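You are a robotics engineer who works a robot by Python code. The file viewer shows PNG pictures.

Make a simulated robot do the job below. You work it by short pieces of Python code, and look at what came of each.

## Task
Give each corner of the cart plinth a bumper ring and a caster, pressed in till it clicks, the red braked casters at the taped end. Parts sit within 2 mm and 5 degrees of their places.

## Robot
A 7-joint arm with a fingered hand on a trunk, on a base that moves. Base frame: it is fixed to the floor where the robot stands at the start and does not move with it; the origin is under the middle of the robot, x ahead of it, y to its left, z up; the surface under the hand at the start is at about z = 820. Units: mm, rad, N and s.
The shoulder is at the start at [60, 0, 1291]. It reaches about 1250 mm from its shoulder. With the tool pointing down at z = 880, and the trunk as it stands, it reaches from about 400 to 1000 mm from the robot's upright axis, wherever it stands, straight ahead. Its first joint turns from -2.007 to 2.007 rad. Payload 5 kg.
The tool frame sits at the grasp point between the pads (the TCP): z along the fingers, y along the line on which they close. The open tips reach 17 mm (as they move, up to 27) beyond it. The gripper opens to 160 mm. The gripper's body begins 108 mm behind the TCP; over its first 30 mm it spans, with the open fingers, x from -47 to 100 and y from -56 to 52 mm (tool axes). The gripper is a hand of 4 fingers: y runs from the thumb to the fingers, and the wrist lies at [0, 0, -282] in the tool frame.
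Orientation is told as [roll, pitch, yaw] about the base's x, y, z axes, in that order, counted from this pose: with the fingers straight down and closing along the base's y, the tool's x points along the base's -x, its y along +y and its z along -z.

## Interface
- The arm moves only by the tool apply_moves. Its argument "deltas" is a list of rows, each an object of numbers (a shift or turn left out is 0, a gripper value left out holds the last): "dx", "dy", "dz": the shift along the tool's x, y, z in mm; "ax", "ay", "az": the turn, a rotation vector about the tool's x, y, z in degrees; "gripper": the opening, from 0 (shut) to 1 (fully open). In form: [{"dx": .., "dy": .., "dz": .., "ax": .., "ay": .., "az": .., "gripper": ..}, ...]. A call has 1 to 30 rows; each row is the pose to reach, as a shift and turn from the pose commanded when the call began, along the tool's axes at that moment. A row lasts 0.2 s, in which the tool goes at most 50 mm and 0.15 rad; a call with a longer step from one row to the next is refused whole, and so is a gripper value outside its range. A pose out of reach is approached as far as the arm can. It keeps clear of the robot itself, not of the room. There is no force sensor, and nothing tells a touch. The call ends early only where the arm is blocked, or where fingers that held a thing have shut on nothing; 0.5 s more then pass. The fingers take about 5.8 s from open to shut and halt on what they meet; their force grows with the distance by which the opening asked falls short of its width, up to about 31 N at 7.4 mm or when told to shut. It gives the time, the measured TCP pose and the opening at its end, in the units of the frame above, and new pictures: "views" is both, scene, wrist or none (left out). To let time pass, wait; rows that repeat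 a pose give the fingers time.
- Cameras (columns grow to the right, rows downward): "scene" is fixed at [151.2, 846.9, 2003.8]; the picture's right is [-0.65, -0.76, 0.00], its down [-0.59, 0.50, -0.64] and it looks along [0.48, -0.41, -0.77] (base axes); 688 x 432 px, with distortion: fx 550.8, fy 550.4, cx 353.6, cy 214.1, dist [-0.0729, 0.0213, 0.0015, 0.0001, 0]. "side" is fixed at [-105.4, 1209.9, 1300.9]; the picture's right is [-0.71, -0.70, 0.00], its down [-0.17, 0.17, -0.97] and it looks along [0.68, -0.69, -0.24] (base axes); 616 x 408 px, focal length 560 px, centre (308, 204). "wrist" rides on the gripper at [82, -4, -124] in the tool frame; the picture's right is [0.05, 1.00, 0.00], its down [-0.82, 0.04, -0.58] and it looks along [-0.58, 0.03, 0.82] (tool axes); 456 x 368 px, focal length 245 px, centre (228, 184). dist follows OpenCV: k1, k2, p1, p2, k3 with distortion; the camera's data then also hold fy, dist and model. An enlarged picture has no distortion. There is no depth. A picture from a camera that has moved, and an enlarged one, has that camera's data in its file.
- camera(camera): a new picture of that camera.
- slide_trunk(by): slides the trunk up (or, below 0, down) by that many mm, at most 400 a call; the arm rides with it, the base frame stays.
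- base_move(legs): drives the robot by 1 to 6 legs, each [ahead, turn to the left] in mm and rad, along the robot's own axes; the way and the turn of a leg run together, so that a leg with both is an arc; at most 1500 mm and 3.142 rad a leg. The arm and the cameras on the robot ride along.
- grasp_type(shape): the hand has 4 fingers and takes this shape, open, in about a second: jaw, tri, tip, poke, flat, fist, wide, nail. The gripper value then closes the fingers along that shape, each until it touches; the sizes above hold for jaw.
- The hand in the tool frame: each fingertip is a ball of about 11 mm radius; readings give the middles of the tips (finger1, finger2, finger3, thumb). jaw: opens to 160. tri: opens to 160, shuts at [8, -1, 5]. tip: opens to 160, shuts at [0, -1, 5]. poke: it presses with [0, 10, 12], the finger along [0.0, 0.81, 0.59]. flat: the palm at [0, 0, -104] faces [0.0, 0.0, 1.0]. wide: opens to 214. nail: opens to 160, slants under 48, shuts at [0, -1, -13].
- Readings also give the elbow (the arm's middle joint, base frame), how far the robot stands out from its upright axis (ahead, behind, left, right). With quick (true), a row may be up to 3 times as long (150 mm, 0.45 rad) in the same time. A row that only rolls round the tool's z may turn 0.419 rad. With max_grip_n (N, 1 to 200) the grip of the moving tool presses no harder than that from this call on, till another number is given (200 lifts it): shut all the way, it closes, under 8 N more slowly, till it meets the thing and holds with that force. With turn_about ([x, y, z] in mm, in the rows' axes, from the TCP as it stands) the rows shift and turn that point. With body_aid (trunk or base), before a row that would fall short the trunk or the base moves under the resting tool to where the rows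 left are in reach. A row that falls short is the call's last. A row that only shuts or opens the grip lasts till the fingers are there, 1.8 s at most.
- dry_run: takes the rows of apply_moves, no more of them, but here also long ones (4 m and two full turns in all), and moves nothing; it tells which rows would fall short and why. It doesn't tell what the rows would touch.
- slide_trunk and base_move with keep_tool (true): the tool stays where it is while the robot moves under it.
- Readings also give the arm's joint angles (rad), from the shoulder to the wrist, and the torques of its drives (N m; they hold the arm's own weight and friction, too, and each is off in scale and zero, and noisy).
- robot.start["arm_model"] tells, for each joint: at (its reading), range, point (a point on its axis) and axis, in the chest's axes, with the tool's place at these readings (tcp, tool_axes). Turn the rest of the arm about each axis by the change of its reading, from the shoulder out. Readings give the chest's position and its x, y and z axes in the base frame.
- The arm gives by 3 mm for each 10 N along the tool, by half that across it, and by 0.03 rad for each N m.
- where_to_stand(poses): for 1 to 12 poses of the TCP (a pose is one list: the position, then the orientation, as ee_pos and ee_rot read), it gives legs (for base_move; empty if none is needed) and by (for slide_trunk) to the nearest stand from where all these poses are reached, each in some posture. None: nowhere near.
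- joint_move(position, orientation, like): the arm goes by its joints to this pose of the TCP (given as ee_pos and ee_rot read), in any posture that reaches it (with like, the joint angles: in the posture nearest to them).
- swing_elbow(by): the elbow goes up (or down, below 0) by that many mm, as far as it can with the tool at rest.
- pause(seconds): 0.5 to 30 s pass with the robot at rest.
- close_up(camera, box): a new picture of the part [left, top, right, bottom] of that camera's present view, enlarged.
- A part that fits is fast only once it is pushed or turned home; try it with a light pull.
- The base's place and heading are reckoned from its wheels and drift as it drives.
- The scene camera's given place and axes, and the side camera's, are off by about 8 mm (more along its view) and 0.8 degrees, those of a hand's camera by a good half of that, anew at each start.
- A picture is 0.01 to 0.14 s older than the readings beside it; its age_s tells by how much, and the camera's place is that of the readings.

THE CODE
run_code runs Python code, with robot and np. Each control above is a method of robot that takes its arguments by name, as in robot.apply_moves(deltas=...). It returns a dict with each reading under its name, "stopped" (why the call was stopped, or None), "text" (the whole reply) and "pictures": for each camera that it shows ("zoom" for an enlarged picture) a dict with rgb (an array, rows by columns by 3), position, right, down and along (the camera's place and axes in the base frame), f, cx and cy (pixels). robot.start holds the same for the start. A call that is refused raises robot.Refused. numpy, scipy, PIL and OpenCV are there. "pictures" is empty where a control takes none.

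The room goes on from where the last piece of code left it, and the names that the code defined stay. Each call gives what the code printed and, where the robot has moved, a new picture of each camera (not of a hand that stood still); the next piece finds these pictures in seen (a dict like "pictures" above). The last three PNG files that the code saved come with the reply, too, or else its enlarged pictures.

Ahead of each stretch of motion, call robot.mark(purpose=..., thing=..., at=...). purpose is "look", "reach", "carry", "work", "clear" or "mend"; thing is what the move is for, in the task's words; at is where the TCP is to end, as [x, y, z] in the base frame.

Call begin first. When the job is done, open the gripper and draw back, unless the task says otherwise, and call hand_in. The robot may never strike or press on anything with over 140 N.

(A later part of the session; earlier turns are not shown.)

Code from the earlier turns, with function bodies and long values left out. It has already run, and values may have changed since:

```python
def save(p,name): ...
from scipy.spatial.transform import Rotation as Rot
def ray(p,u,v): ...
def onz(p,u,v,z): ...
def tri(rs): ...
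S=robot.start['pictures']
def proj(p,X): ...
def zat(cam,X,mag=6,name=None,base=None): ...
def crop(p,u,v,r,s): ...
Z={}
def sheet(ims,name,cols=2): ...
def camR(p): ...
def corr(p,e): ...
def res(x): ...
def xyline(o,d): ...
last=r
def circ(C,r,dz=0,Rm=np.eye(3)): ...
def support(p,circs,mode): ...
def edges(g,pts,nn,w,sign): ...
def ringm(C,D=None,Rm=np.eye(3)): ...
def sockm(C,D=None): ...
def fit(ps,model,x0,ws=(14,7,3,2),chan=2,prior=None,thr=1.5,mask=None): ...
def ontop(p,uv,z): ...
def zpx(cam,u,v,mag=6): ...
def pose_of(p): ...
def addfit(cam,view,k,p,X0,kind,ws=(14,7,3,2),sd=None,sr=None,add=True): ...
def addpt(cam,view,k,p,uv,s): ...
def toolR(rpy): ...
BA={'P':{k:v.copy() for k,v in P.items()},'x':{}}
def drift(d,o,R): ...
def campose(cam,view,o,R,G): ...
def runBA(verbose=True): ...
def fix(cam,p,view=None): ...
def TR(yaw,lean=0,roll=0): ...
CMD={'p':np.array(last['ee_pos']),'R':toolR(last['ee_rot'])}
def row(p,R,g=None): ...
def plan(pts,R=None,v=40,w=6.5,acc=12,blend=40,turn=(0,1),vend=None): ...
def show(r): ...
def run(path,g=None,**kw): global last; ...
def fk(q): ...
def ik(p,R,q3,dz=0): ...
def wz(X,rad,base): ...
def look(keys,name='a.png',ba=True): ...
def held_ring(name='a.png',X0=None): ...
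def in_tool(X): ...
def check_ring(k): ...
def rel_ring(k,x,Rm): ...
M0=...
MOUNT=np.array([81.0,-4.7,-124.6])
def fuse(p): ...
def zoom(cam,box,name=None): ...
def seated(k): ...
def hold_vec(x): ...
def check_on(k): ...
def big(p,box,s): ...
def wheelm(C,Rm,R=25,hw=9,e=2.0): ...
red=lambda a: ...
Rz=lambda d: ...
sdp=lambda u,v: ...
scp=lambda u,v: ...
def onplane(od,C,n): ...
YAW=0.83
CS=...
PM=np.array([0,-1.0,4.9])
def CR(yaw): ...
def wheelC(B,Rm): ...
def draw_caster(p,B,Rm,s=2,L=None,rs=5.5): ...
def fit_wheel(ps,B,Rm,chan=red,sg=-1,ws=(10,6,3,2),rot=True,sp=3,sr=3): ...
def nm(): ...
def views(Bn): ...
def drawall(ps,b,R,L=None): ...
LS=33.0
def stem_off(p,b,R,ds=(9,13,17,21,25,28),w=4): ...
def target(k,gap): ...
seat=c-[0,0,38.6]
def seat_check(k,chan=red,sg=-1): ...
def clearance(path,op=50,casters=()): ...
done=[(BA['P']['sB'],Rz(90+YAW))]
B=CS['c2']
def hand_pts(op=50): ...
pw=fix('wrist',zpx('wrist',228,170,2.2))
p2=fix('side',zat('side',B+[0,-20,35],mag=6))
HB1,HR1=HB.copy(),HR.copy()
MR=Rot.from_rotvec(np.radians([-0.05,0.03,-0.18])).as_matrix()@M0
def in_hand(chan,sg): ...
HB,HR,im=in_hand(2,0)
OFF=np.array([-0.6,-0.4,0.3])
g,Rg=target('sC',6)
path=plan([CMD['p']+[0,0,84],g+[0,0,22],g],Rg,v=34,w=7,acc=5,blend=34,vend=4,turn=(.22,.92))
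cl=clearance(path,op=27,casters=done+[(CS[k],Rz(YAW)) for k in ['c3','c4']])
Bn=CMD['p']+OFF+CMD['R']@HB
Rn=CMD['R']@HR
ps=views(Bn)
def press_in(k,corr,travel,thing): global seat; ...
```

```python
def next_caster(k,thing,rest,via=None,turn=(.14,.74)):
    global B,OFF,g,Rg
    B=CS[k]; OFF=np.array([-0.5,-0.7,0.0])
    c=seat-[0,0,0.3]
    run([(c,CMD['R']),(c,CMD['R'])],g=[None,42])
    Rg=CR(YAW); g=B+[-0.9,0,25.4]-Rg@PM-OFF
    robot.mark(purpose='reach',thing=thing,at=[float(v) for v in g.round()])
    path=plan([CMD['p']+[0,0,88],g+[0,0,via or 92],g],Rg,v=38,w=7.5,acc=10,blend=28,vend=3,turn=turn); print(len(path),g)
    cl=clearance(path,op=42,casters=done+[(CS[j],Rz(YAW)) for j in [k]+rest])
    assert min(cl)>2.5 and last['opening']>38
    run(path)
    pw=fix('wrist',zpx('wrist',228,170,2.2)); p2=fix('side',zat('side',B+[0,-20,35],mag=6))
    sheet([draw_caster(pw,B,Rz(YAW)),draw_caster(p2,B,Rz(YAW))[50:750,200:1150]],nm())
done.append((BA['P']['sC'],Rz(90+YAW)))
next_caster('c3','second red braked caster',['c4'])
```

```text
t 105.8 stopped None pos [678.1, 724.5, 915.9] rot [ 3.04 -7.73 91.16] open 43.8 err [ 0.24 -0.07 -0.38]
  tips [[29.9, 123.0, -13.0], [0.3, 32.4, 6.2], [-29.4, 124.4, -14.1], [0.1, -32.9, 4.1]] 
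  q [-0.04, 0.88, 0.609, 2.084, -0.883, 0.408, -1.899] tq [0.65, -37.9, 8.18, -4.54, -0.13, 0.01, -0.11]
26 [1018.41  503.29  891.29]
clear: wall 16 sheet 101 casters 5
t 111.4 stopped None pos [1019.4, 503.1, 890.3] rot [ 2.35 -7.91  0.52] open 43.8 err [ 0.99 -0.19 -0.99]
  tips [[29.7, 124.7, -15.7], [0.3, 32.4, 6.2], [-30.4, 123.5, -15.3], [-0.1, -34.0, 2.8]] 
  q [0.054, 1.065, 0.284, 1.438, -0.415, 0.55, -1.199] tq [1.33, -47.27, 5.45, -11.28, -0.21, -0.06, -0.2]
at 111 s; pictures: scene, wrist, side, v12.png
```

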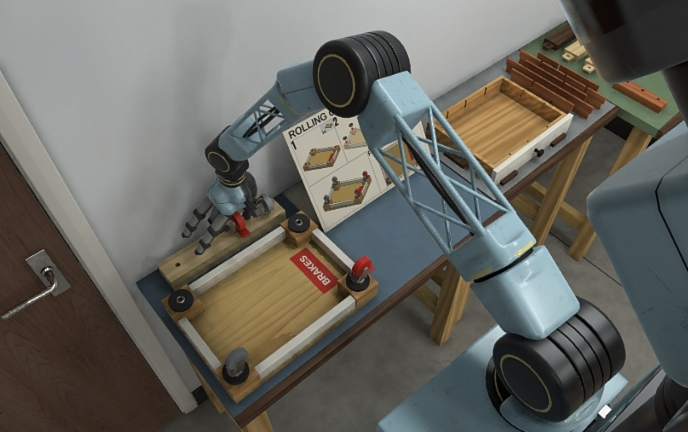

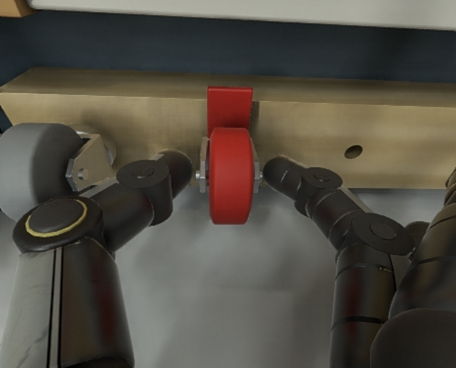

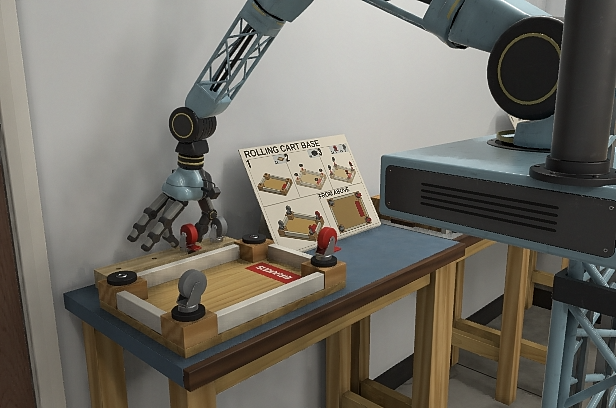

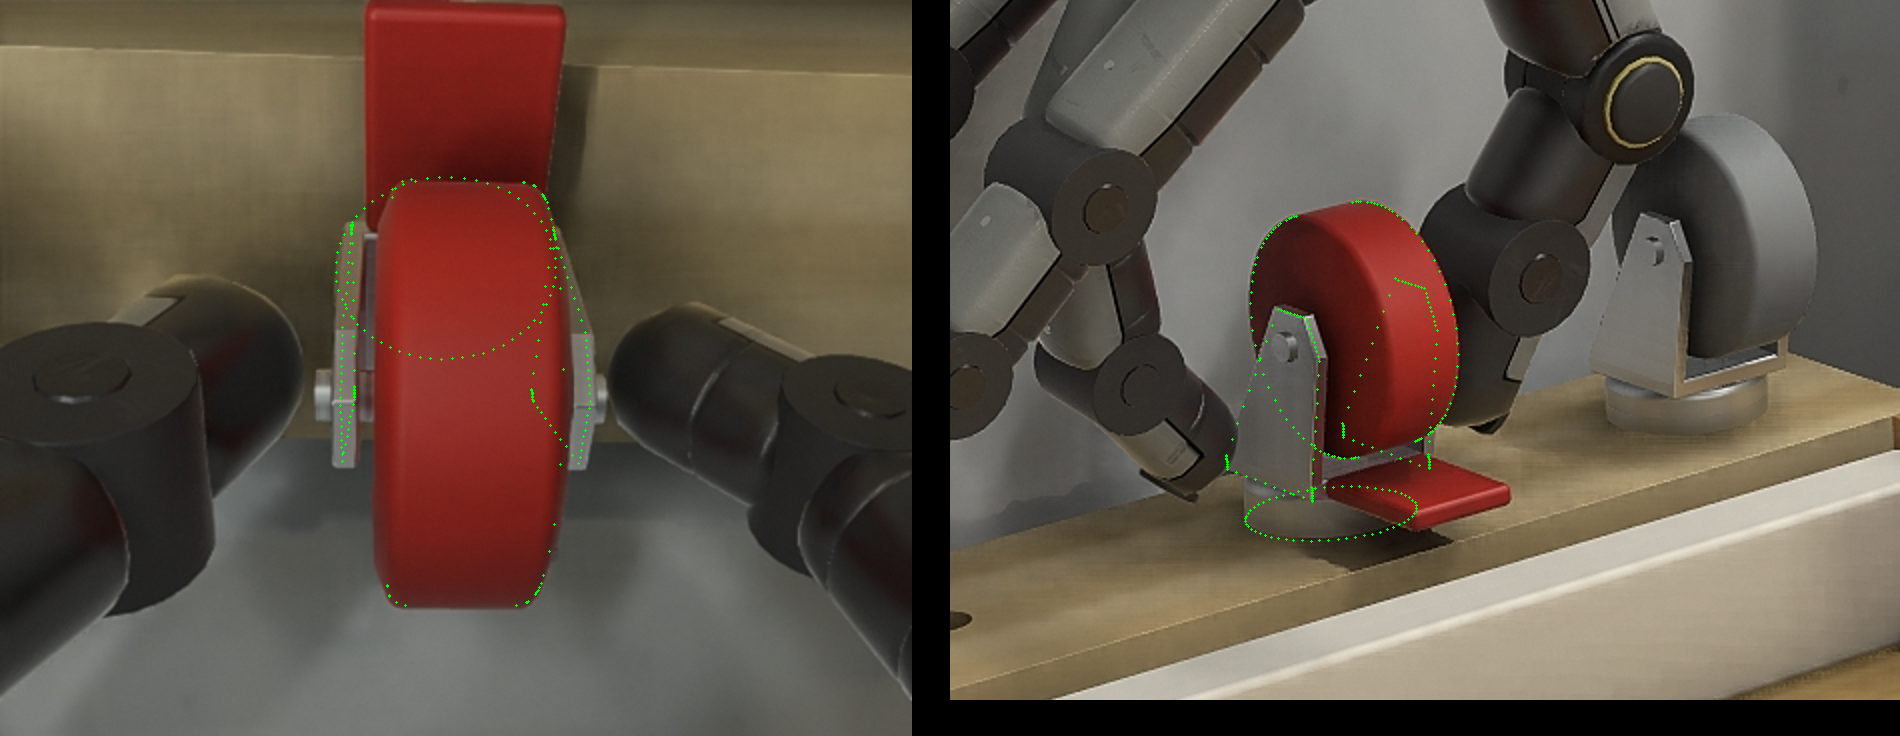

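```python
r=run([(CMD['p'],CMD['R'])],g=0)
HB,HR,im=in_hand(red,-1); sheet([im],nm(),1)
OFF=np.array([0.0,-0.2,-0.2])
g,Rg=target('sA',6)
path=plan([CMD['p']+[0,0,84],[930,440,g[2]+20],g+[0,0,18],g],Rg,v=30,w=7.5,acc=5,blend=34,vend=4,turn=(.28,.92)); print(len(path),g)
cl=clearance(path,op=27,casters=done+[(CS[k],Rz(YAW)) for k in ['c4']])
ext=path+[(g-[0,0,d],Rg) for d in (20,52)]
clearance(ext[-2:],op=44,casters=[(CS['c4'],Rz(YAW))])
print(robot.dry_run(deltas=[row(*a) for a in ext])['text'])
```

```text
t 113.1 stopped None pos [1019.5, 503.3, 890.2] rot [ 2.35 -7.91  0.52] open 26.4 err [ 1.09  0.01 -1.09]
  tips [[29.7, 112.7, -4.4], [-0.8, 22.3, 6.5], [-29.8, 112.5, -5.8], [-0.5, -25.1, 2.7]] 
  q [0.054, 1.065, 0.284, 1.438, -0.415, 0.55, -1.199] tq [0.77, -48.28, 4.9, -10.88, 0.15, -0.13, -0.11]
wheel fit [-0.15 -0.65 -0.28 -0.66 -0.01  0.4 ] {'n': 90, 'inl': 78, 'med': 0.22}
in hand [ 2.85 -2.52 28.95]
21 [910.6  378.49 958.57]
clear: wall 16 sheet 37 casters 13
clear: wall 85 sheet 12 casters 18
every row is in reach
fingertips at the last pose, as now bent (base frame): [[800.0, 345.0, 913.0], [889.0, 378.0, 901.0], [798.0, 404.0, 922.0], [936.0, 379.0, 902.0]]
at 113 s; pictures: scene, wrist, side, v13.png
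```

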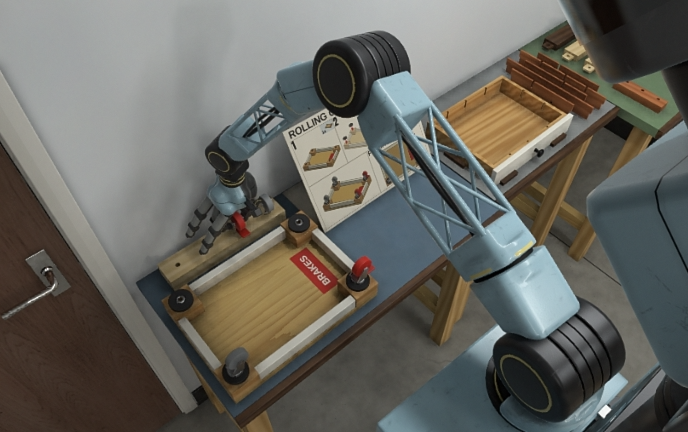

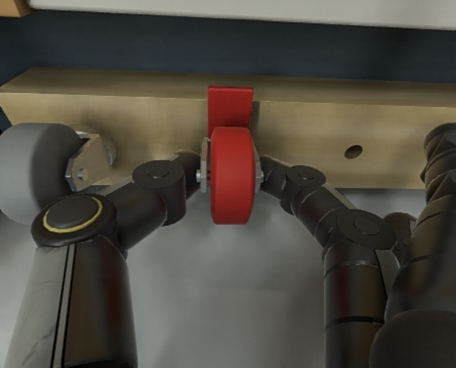

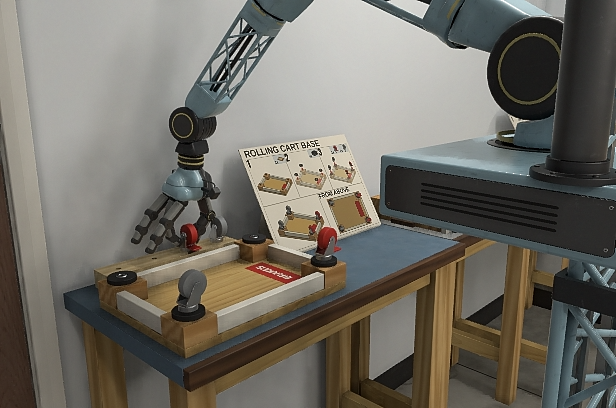

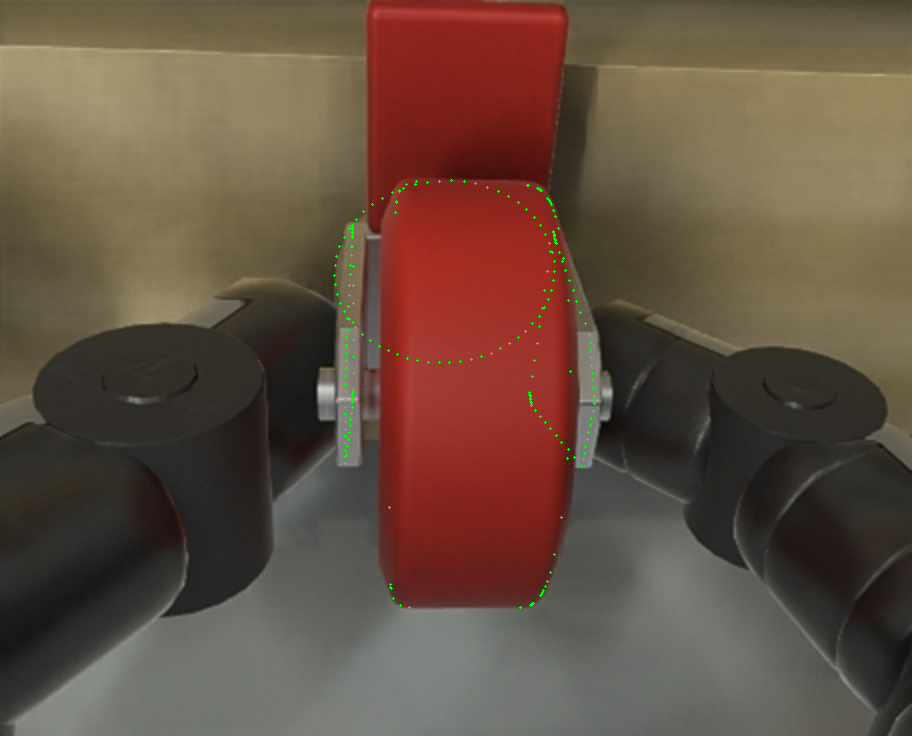

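```python
robot.mark(purpose='carry',thing='second red braked caster',at=[float(v) for v in (g-[0,0,39]).round()])
r=run(path)
Bn=CMD['p']+OFF+CMD['R']@HB; Rn=CMD['R']@HR
ps=views(Bn); drawall(ps,Bn,Rn,LS-3)
n,o=stem_off(ps[1],Bn,Rn)
def wrist_rel(k,chan,sg):
    s=BA['P'][k]; b,R=fit_wheel(ps[:1],Bn,Rn,chan=chan,sg=sg,ws=(10,6,3,2),sr=0.3)
    p=fix('wrist',zpx('wrist',226,112,4))
    y,i,im=fit(p,lambda y:ringm([y[0],y[1],s[2]-1.2])[:1],s[:2],ws=(12,6,3,2),chan=1)
    ps2=[fix(c,zat(c,s)) for c in ['side','scene']]
    y2,i2,_=fit(ps2,lambda y:ringm([y[0],y[1],s[2]-1.2])[:1],s[:2],ws=(5,3,2),chan=0)
    print('ring by wrist',y-s[:2],i,'by fixed',y2-s[:2],i2,'tip - socket',b-LS*R[:,2]-s-np.r_[y-y2,0])
wrist_rel('sA',red,-1)
```

```text
t 117.7 stopped None pos [911.6, 377.7, 957.3] rot [ 3.04 -7.79 91.16] open 25.9 err [ 1.   -0.79 -1.27]
  tips [[30.0, 93.9, 3.6], [-0.8, 22.3, 6.5], [-29.9, 95.0, 4.6], [-0.5, -25.1, 2.7]] 
  q [0.592, 1.044, 0.775, 1.641, -0.731, 0.848, -2.744] tq [0.81, -43.45, 11.89, -7.76, 0.22, 0.18, -0.09]
n [-0.64 -0.77  0.  ] [(9.0, -5.3, 5.65, 0.18), (13.0, -5.4, 5.65, 0.13), (17.0, -5.5, 5.75, 0.13), (21.0, -5.6, 5.65, 0.03), (25.0, -5.4, 5.55, 0.08), (28.0, -5.5, 5.5, 0.0)]
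wheel fit [ 0.53  0.02 -0.82  0.01 -0.2   0.03] {'n': 90, 'inl': 80, 'med': 0.21}
ring by wrist [ 1.11 -0.32] {'n': 70, 'inl': 66, 'med': 0.01} by fixed [ 0.81 -0.88] {'n': 123, 'inl': 115, 'med': 0.02} tip - socket [ 0.35 -0.54  5.18]
at 118 s; pictures: scene, wrist, side, v14.png
```

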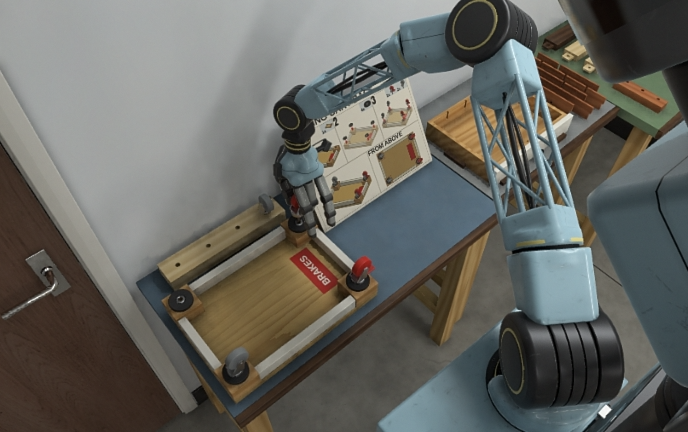

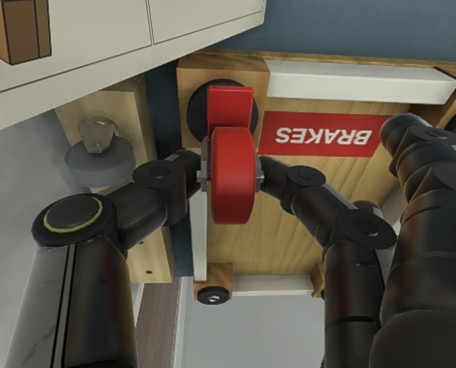

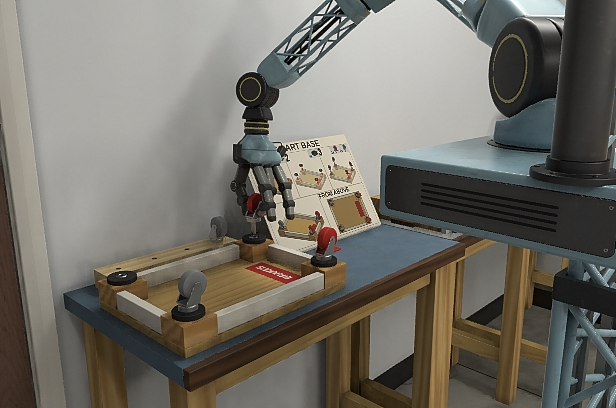

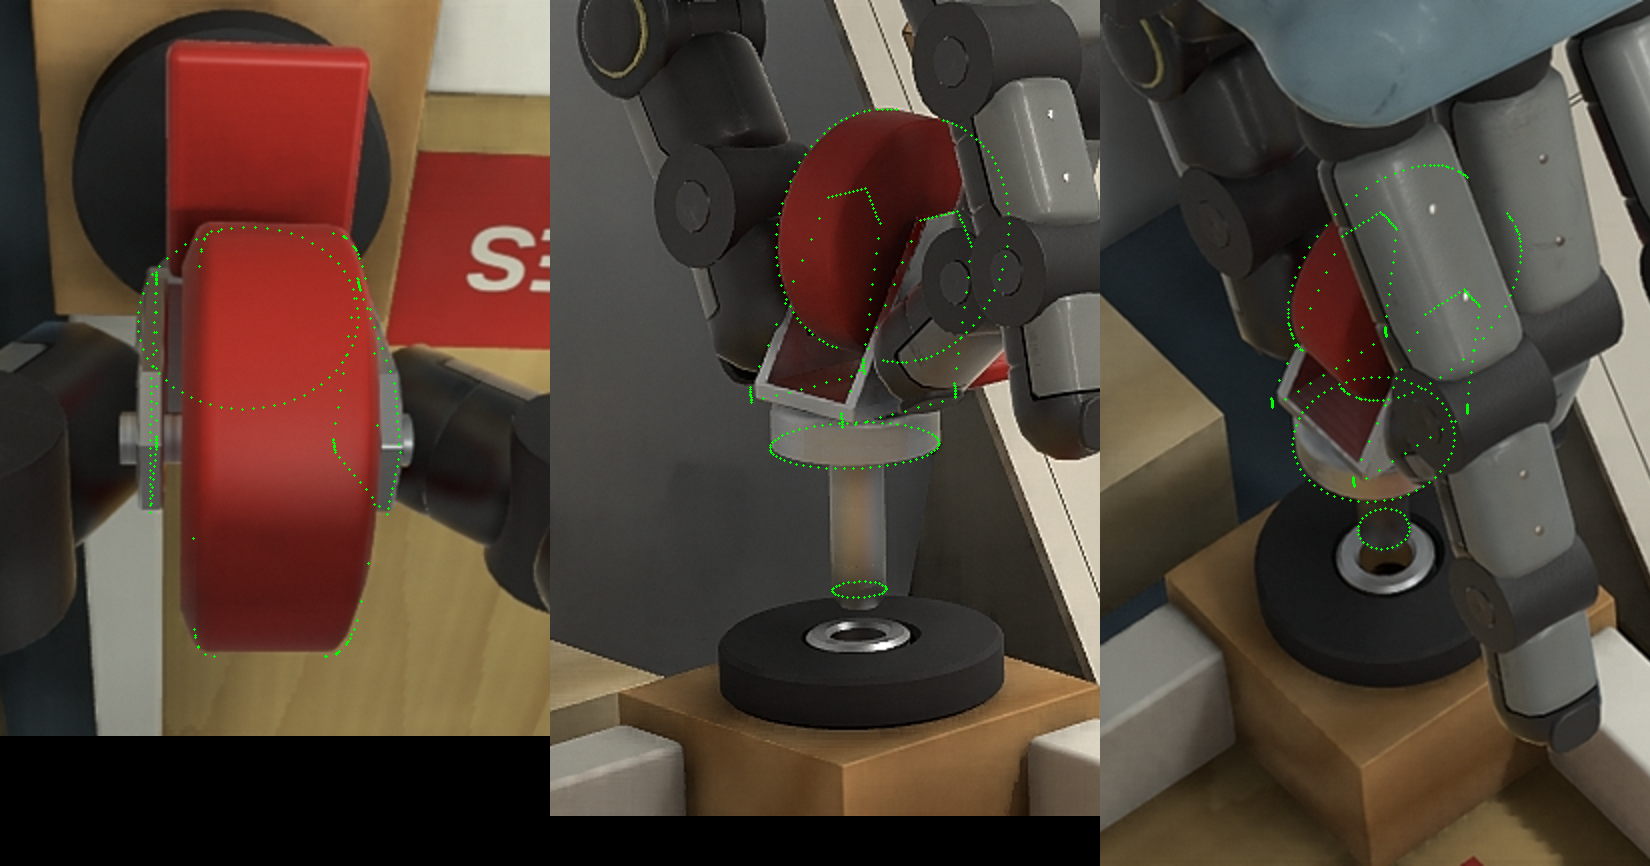

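```python
press_in('sA',[0.3,0.35,0],39.1,'second red braked caster')
b,R=seat_check('sA')
```

```text
t 120.3 stopped None pos [912.6, 377.9, 915.5] rot [ 2.75 -7.73 91.16] open 26.7 err [ 1.7  -0.94  9.03]
  tips [[30.0, 93.9, 3.6], [-0.4, 22.3, 6.0], [-29.9, 95.0, 4.6], [-0.2, -24.7, 3.0]] 
  q [0.567, 1.1, 0.737, 1.621, -0.763, 0.801, -2.733] tq [3.72, -27.96, 0.45, -1.91, -1.32, 0.99, -0.04]
t 121.4 stopped None pos [912.3, 380.4, 917.4] rot [ 2.98 -7.79 91.16] open 26.3 err [ 1.4   1.56 -5.07]
  tips [[30.0, 93.9, 3.6], [-0.4, 22.3, 6.0], [-29.9, 95.0, 4.6], [0.1, -25.0, 2.9]] 
  q [0.569, 1.093, 0.738, 1.627, -0.759, 0.805, -2.733] tq [1.72, -46.91, 11.8, -7.16, 0.04, 1.16, -0.03]
wheel fit [ 1.84  0.09 -0.79 -0.    0.12 -0.03] {'n': 173, 'inl': 96, 'med': 0.65}
shoulder - socket [ 1.84  0.09 -0.79]  by hand [ 1.7   2.2  -1.97]
at 121 s; pictures: scene, wrist, side, v15.png
```

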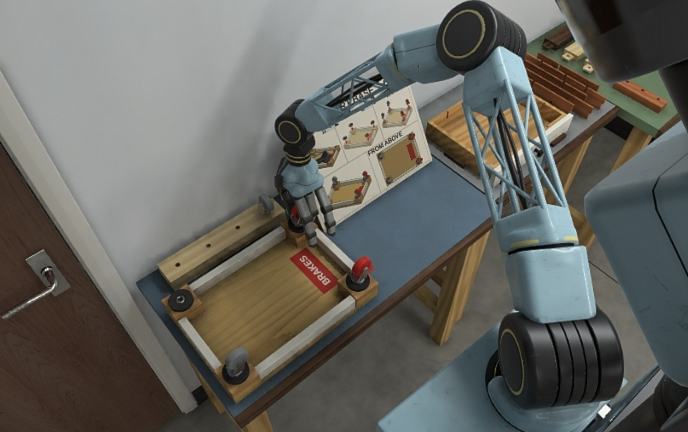

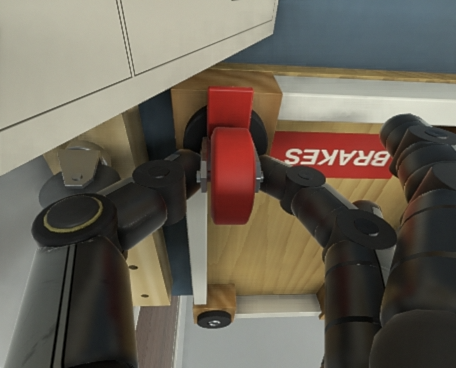

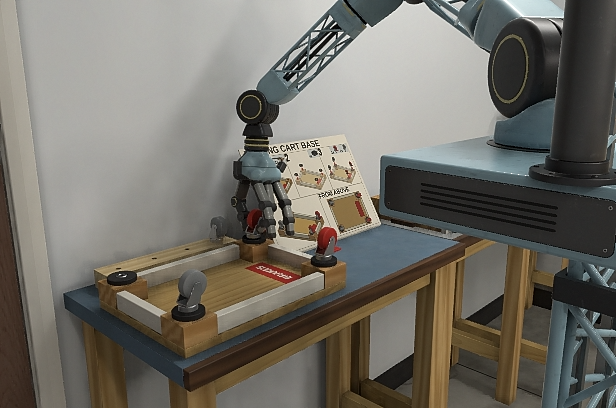

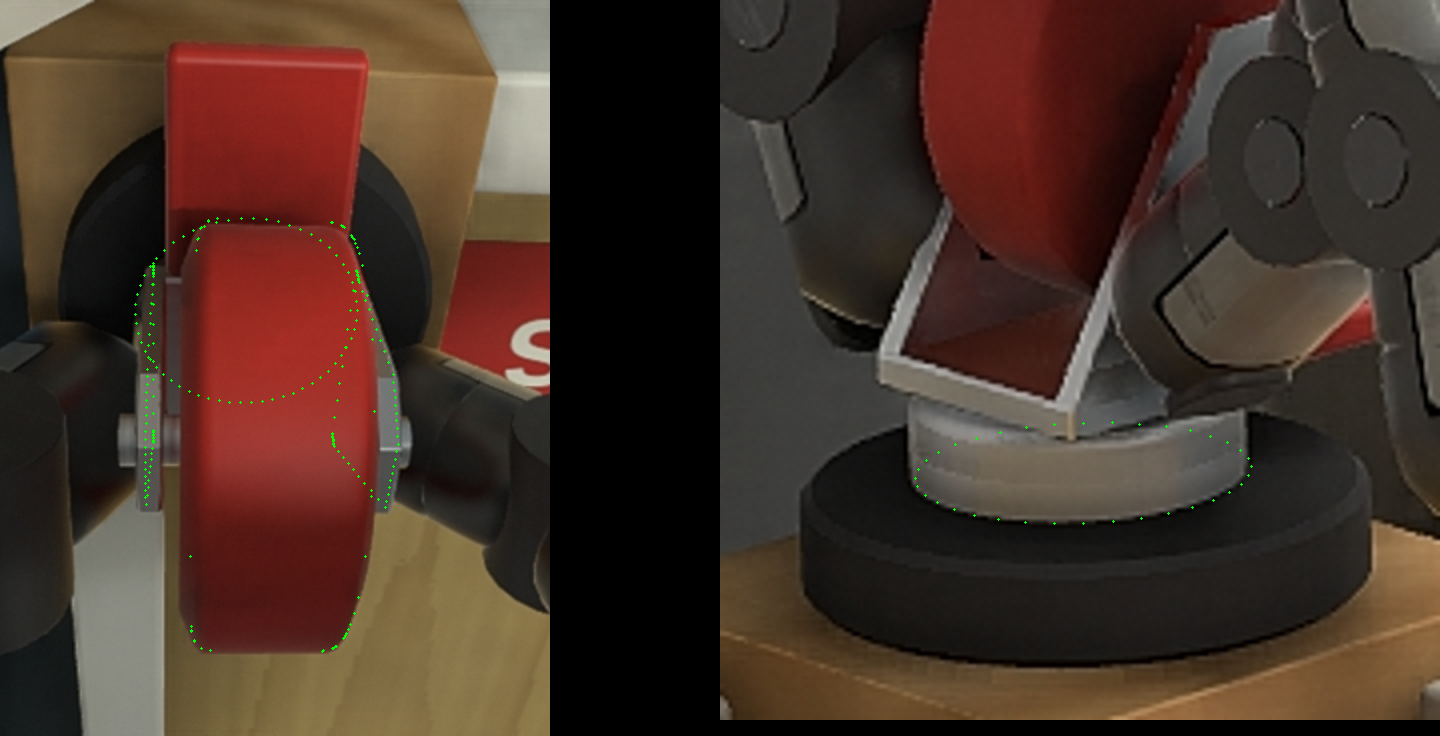

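```python
done.append((BA['P']['sA'],Rz(90+YAW)))
c=seat-[0,0,1.2]
run([(c,CMD['R']),(c,CMD['R'])],g=[None,42])
B=CS['c4']; OFF=np.array([-0.1,-0.5,-0.2])
Rg=CR(YAW); g=B+[-0.9,0,25.4]-Rg@PM-OFF
path=plan([CMD['p']+[0,0,88],[985,418,g[2]+108],g+[0,0,88],g],Rg,v=30,w=7.8,acc=10,blend=24,vend=3,turn=(.24,.66)); print(len(path),g)
cl=clearance(path,op=44,casters=done+[(B,Rz(YAW))])
print(robot.dry_run(deltas=[row(*a) for a in path])['text'])
q=fix('scene',Z['scene','c34']); print('brace foot',onz(q,1190-688,93,820),onz(q,1295-688,195,820))
q1,q2=fix('scene',S['scene']),fix('side',S['side']); print('sheet corners',tri([ray(q1,282,132),ray(q2,238,149)])[0],onz(q1,325,233,820))
```

```text
t 123.3 stopped None pos [910.2, 379.0, 916.5] rot [ 2.98 -7.68 91.04] open 44.1 err [-0.7   0.16 -1.77]
  tips [[30.2, 120.1, -10.1], [0.2, 30.6, 6.4], [-30.0, 122.0, -13.5], [0.5, -34.5, 3.9]] 
  q [0.567, 1.094, 0.737, 1.628, -0.761, 0.803, -2.731] tq [0.83, -42.79, 10.73, -6.79, 0.16, 0.2, 0.06]
24 [1019.21  413.29  891.49]
clear: wall 17 sheet 8 casters 7
every row is in reach
fingertips at the last pose, as now bent (base frame): [[986.0, 532.0, 902.0], [1020.0, 444.0, 886.0], [1045.0, 535.0, 913.0], [1020.0, 379.0, 885.0]]
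brace foot [1073.52  323.96  820.  ] [990.23 323.49 820.  ]
sheet corners [1030.93  324.47 1086.66] [882.82 318.45 820.  ]
at 123 s; pictures: scene, wrist, side
```

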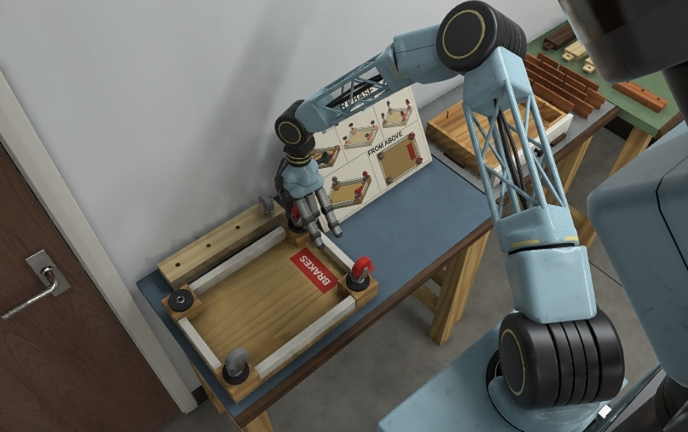

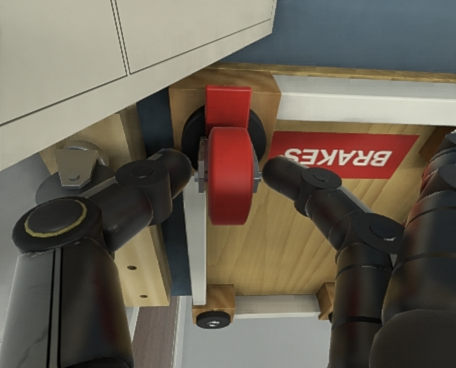

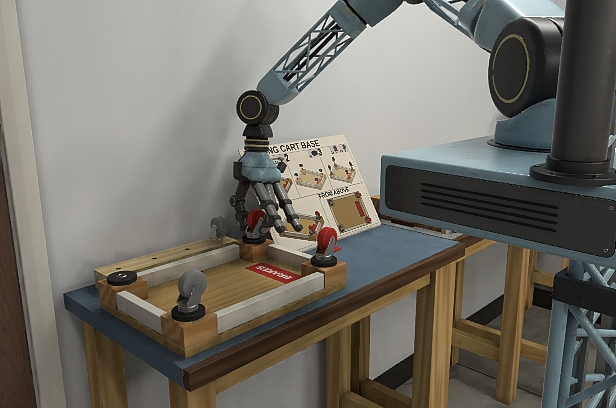

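```python
path=plan([CMD['p']+[0,0,88],[980,426,g[2]+108],g+[0,0,88],g],Rg,v=30,w=7.8,acc=10,blend=24,vend=3,turn=(.24,.66)); print(len(path),g)
cl=clearance(path,op=44,casters=done+[(B,Rz(YAW))]); assert min(cl)>4
robot.mark(purpose='reach',thing='second grey caster',at=[float(v) for v in g.round()])
run(path)
pw=fix('wrist',zpx('wrist',228,170,2.2)); p2=fix('side',zat('side',B+[0,-20,35],mag=6))
sheet([draw_caster(pw,B,Rz(YAW)),draw_caster(p2,B,Rz(YAW))[50:750,200:1150]],nm())
```

```text
24 [1019.21  413.29  891.49]
clear: wall 17 sheet 10 casters 7
t 128.4 stopped None pos [1020.2, 414.3, 890.1] rot [ 2.12 -8.08  0.63] open 44.1 err [ 0.99  1.01 -1.39]
  tips [[29.9, 124.5, -13.7], [0.2, 30.6, 6.4], [-29.7, 125.1, -14.5], [0.5, -34.5, 3.9]] 
  q [0.182, 1.063, 0.304, 1.45, -0.422, 0.55, -1.311] tq [1.23, -48.19, 3.61, -10.88, -0.11, -0.19, -0.12]
at 128 s; pictures: scene, wrist, side, v16.png
```

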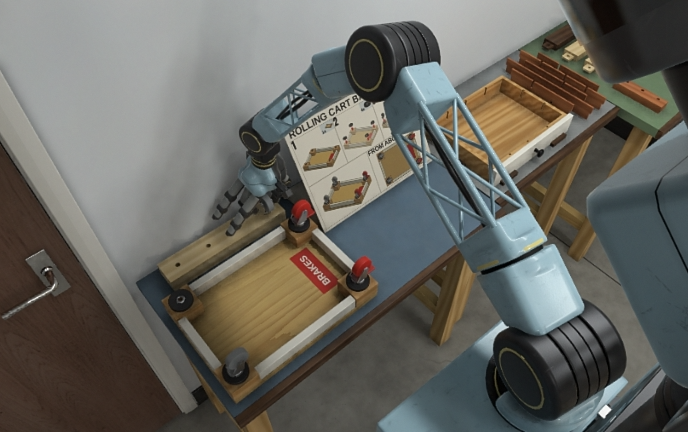

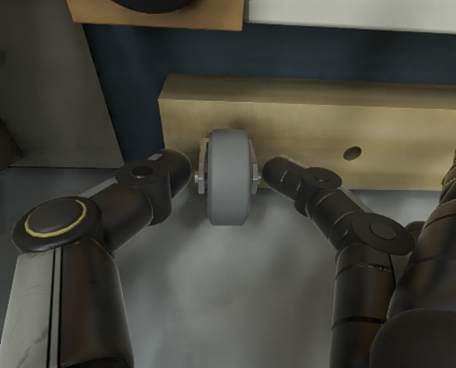

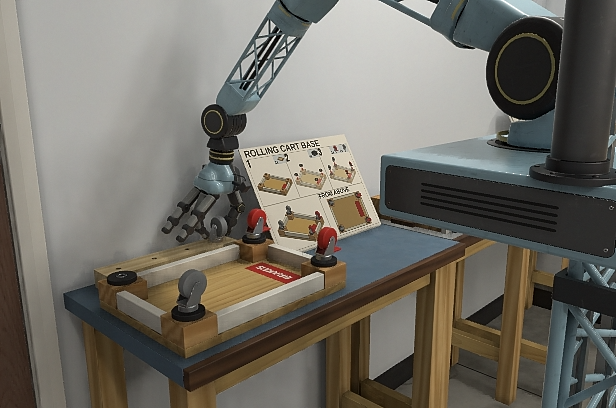

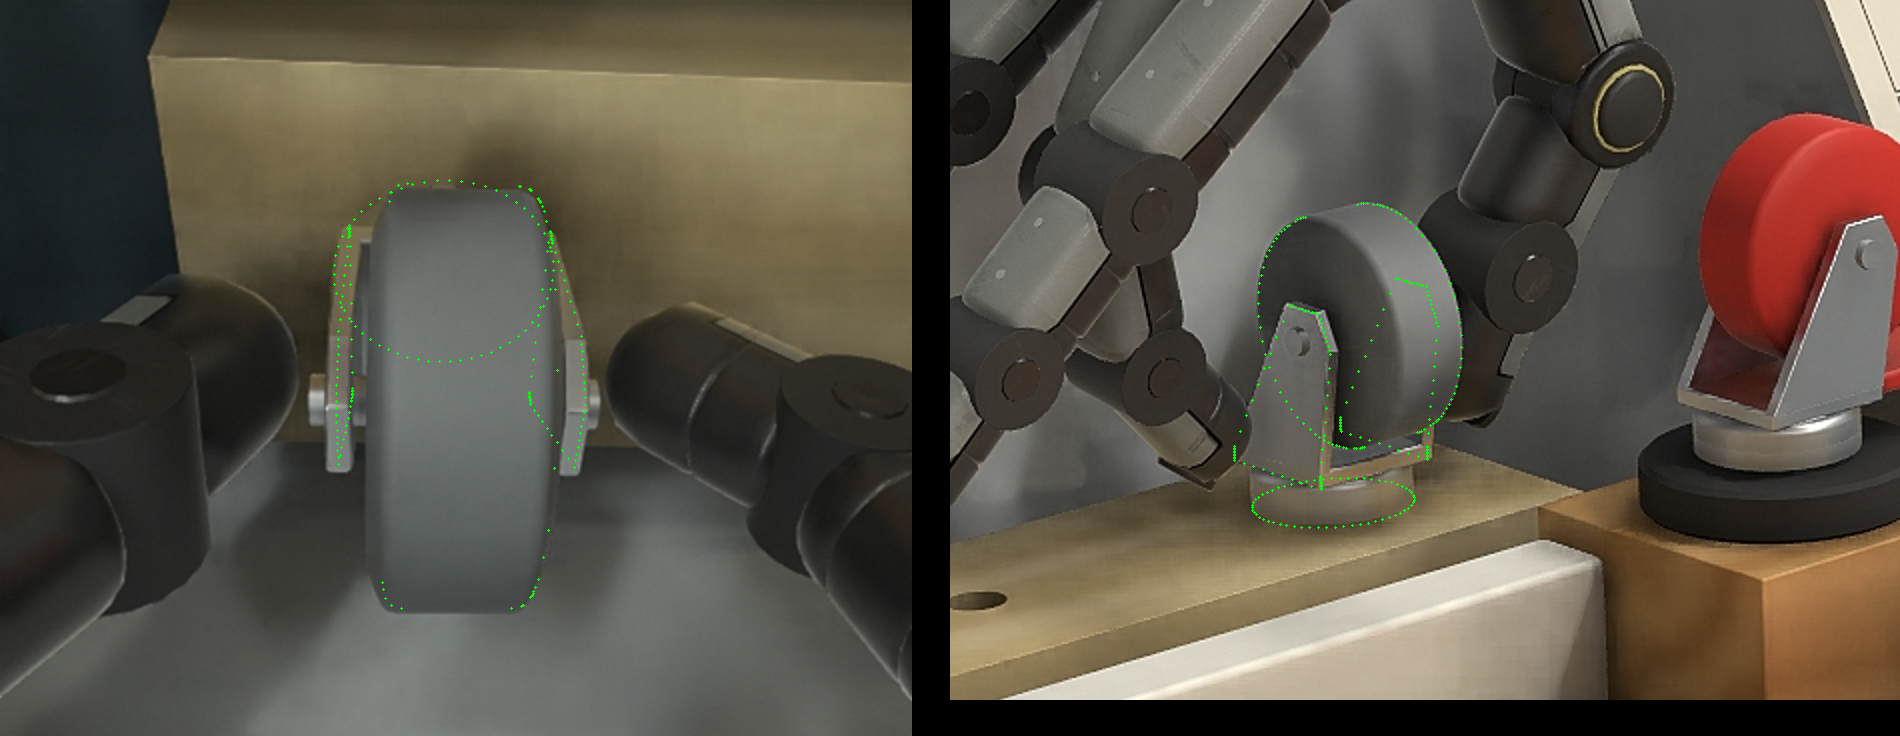

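```python
r=run([(CMD['p'],CMD['R'])],g=0)
HB,HR,im=in_hand(2,0)
assert np.linalg.norm(HB-HB1)<3.5 and 23<last['opening']<30
OFF=np.array([0.2,-0.1,-0.5])
g,Rg=target('sD',6)
path=plan([CMD['p']+[0,0,84],[935,560,g[2]+20],g+[0,0,20],g],Rg,v=32,w=7.3,acc=5,blend=34,vend=4,turn=(.26,.92)); print(len(path),g)
cl=clearance(path,op=27,casters=done); assert min(cl)>4
robot.mark(purpose='carry',thing='second grey caster',at=[float(v) for v in (g-[0,0,39]).round()])
r=run(path)
Bn=CMD['p']+OFF+CMD['R']@HB; Rn=CMD['R']@HR
ps=views(Bn); drawall(ps,Bn,Rn,LS-3)
n,o=stem_off(ps[1],Bn,Rn); wrist_rel('sD',2,0)
```

```text
t 130.1 stopped None pos [1018.9, 412.4, 890.0] rot [ 1.95 -7.96  0.63] open 27.0 err [-0.31 -0.89 -1.49]
  tips [[29.9, 111.0, -2.9], [-0.5, 21.4, 4.9], [-29.6, 112.2, -5.5], [0.1, -24.6, 3.3]] 
  q [0.182, 1.061, 0.302, 1.452, -0.422, 0.548, -1.309] tq [-0.23, -49.02, 5.21, -10.93, -0.1, -0.34, -0.14]
wheel fit [ 0.04 -0.79  0.35 -0.17  0.01  0.36] {'n': 84, 'inl': 59, 'med': 0.36}
in hand [ 2.57 -2.64 28.35]
24 [905.05 727.76 958.24]
clear: wall 17 sheet 24 casters 36
t 135.3 stopped None pos [904.2, 726.7, 957.5] rot [ 2.52 -7.45 90.93] open 27.0 err [-0.85 -1.06 -0.74]
  tips [[30.3, 103.6, 1.6], [-0.5, 21.4, 4.9], [-29.5, 94.7, 4.5], [0.1, -24.6, 3.3]] 
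  q [0.068, 1.08, 0.75, 1.515, -0.716, 0.831, -2.313] tq [0.94, -45.42, 11.72, -8.14, 0.02, -0.09, -0.09]
n [-0.44 -0.9   0.  ] [(9.0, -3.75, 7.1, 1.68), (13.0, -3.8, 7.25, 1.73), (17.0, -3.8, 7.2, 1.7), (21.0, -3.8, 7.2, 1.7), (25.0, -3.85, 7.2, 1.68), (28.0, -3.8, 7.2, 1.7)]
wheel fit [-0.93 -0.85  0.13  0.01 -0.1   0.03] {'n': 89, 'inl': 66, 'med': 0.25}
ring by wrist [-0.01  0.71] {'n': 70, 'inl': 70, 'med': 0.24} by fixed [-0.04 -0.36] {'n': 159, 'inl': 146, 'med': 0.25} tip - socket [-0.9  -1.91  6.13]
at 135 s; pictures: scene, wrist, side, v17.png
```

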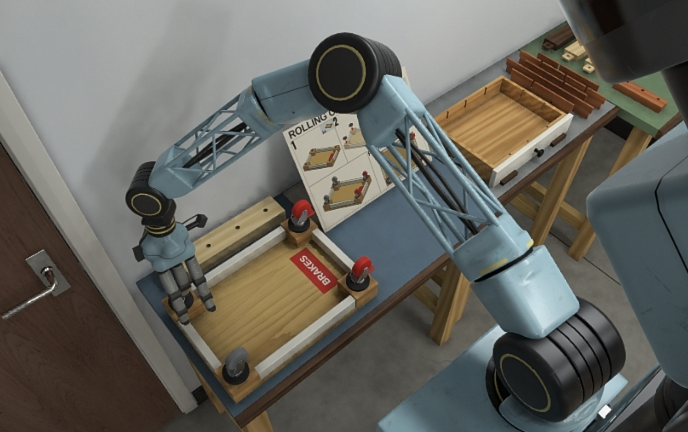

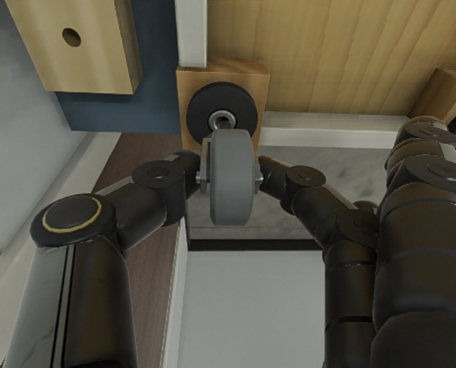

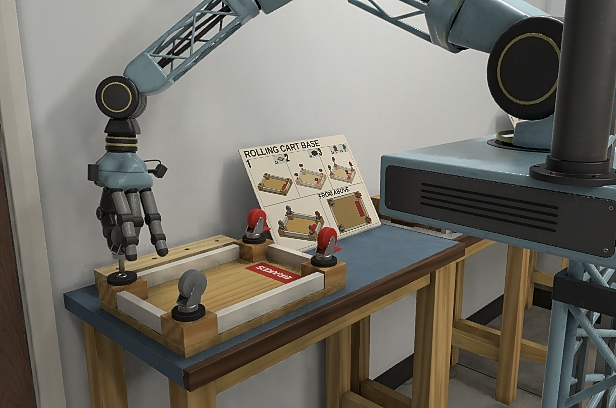

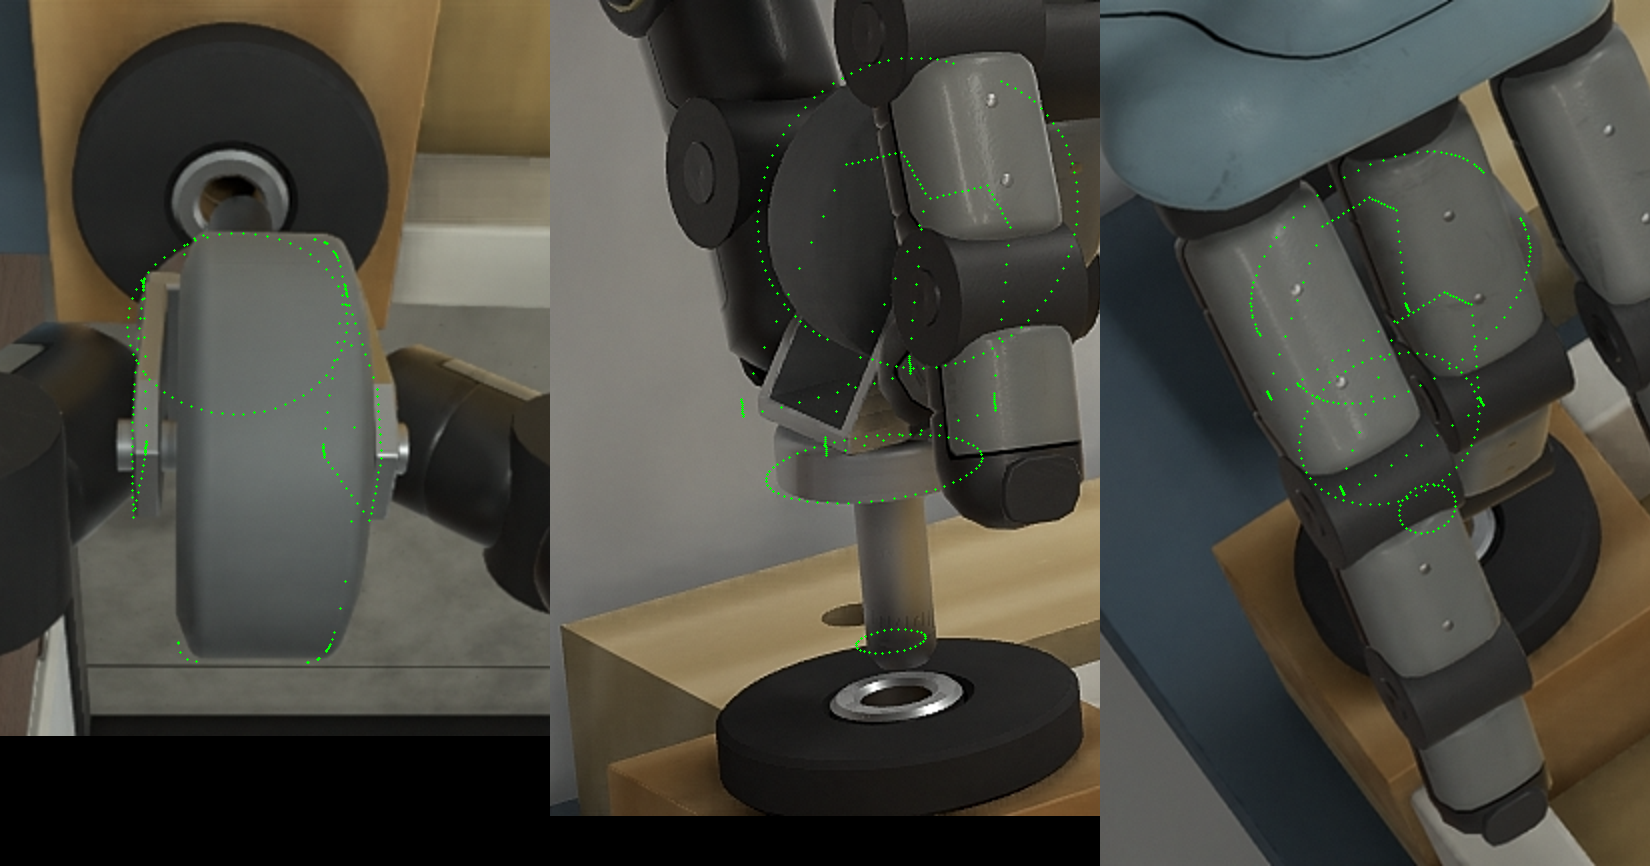

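```python
press_in('sD',[1.2,1.4,0],39.6,'second grey caster')
b,R=seat_check('sD',2,0)
```

```text
t 138.0 stopped None pos [905.3, 728.1, 916.7] rot [ 2.12 -7.73 91.39] open 28.2 err [-0.95 -1.06 11.06]
  tips [[30.3, 103.6, 1.6], [-0.4, 21.7, 4.8], [-29.5, 94.7, 4.5], [-0.2, -24.3, 3.4]] 
  q [0.045, 1.138, 0.719, 1.491, -0.742, 0.789, -2.313] tq [-4.1, -30.25, 5.73, -2.84, 0.11, -0.95, 0.03]
t 138.8 stopped None pos [906.5, 729.2, 919.3] rot [ 2.64 -7.39 91.21] open 27.4 err [ 0.25  0.04 -2.34]
  tips [[30.3, 103.6, 1.6], [-0.4, 21.7, 4.8], [-29.5, 94.7, 4.5], [-0.1, -24.7, 3.3]] 
  q [0.047, 1.131, 0.721, 1.494, -0.738, 0.794, -2.313] tq [-0.66, -50.01, 15.38, -8.02, 1.03, -0.24, 0.0]
wheel fit [ 1.42  0.76 -0.28 -0.   -0.18  0.1 ] {'n': 166, 'inl': 107, 'med': 0.49}
shoulder - socket [1.42 0.76 0.28]  by hand [1.18 1.42 0.55]
at 139 s; pictures: scene, wrist, side, v18.png
```

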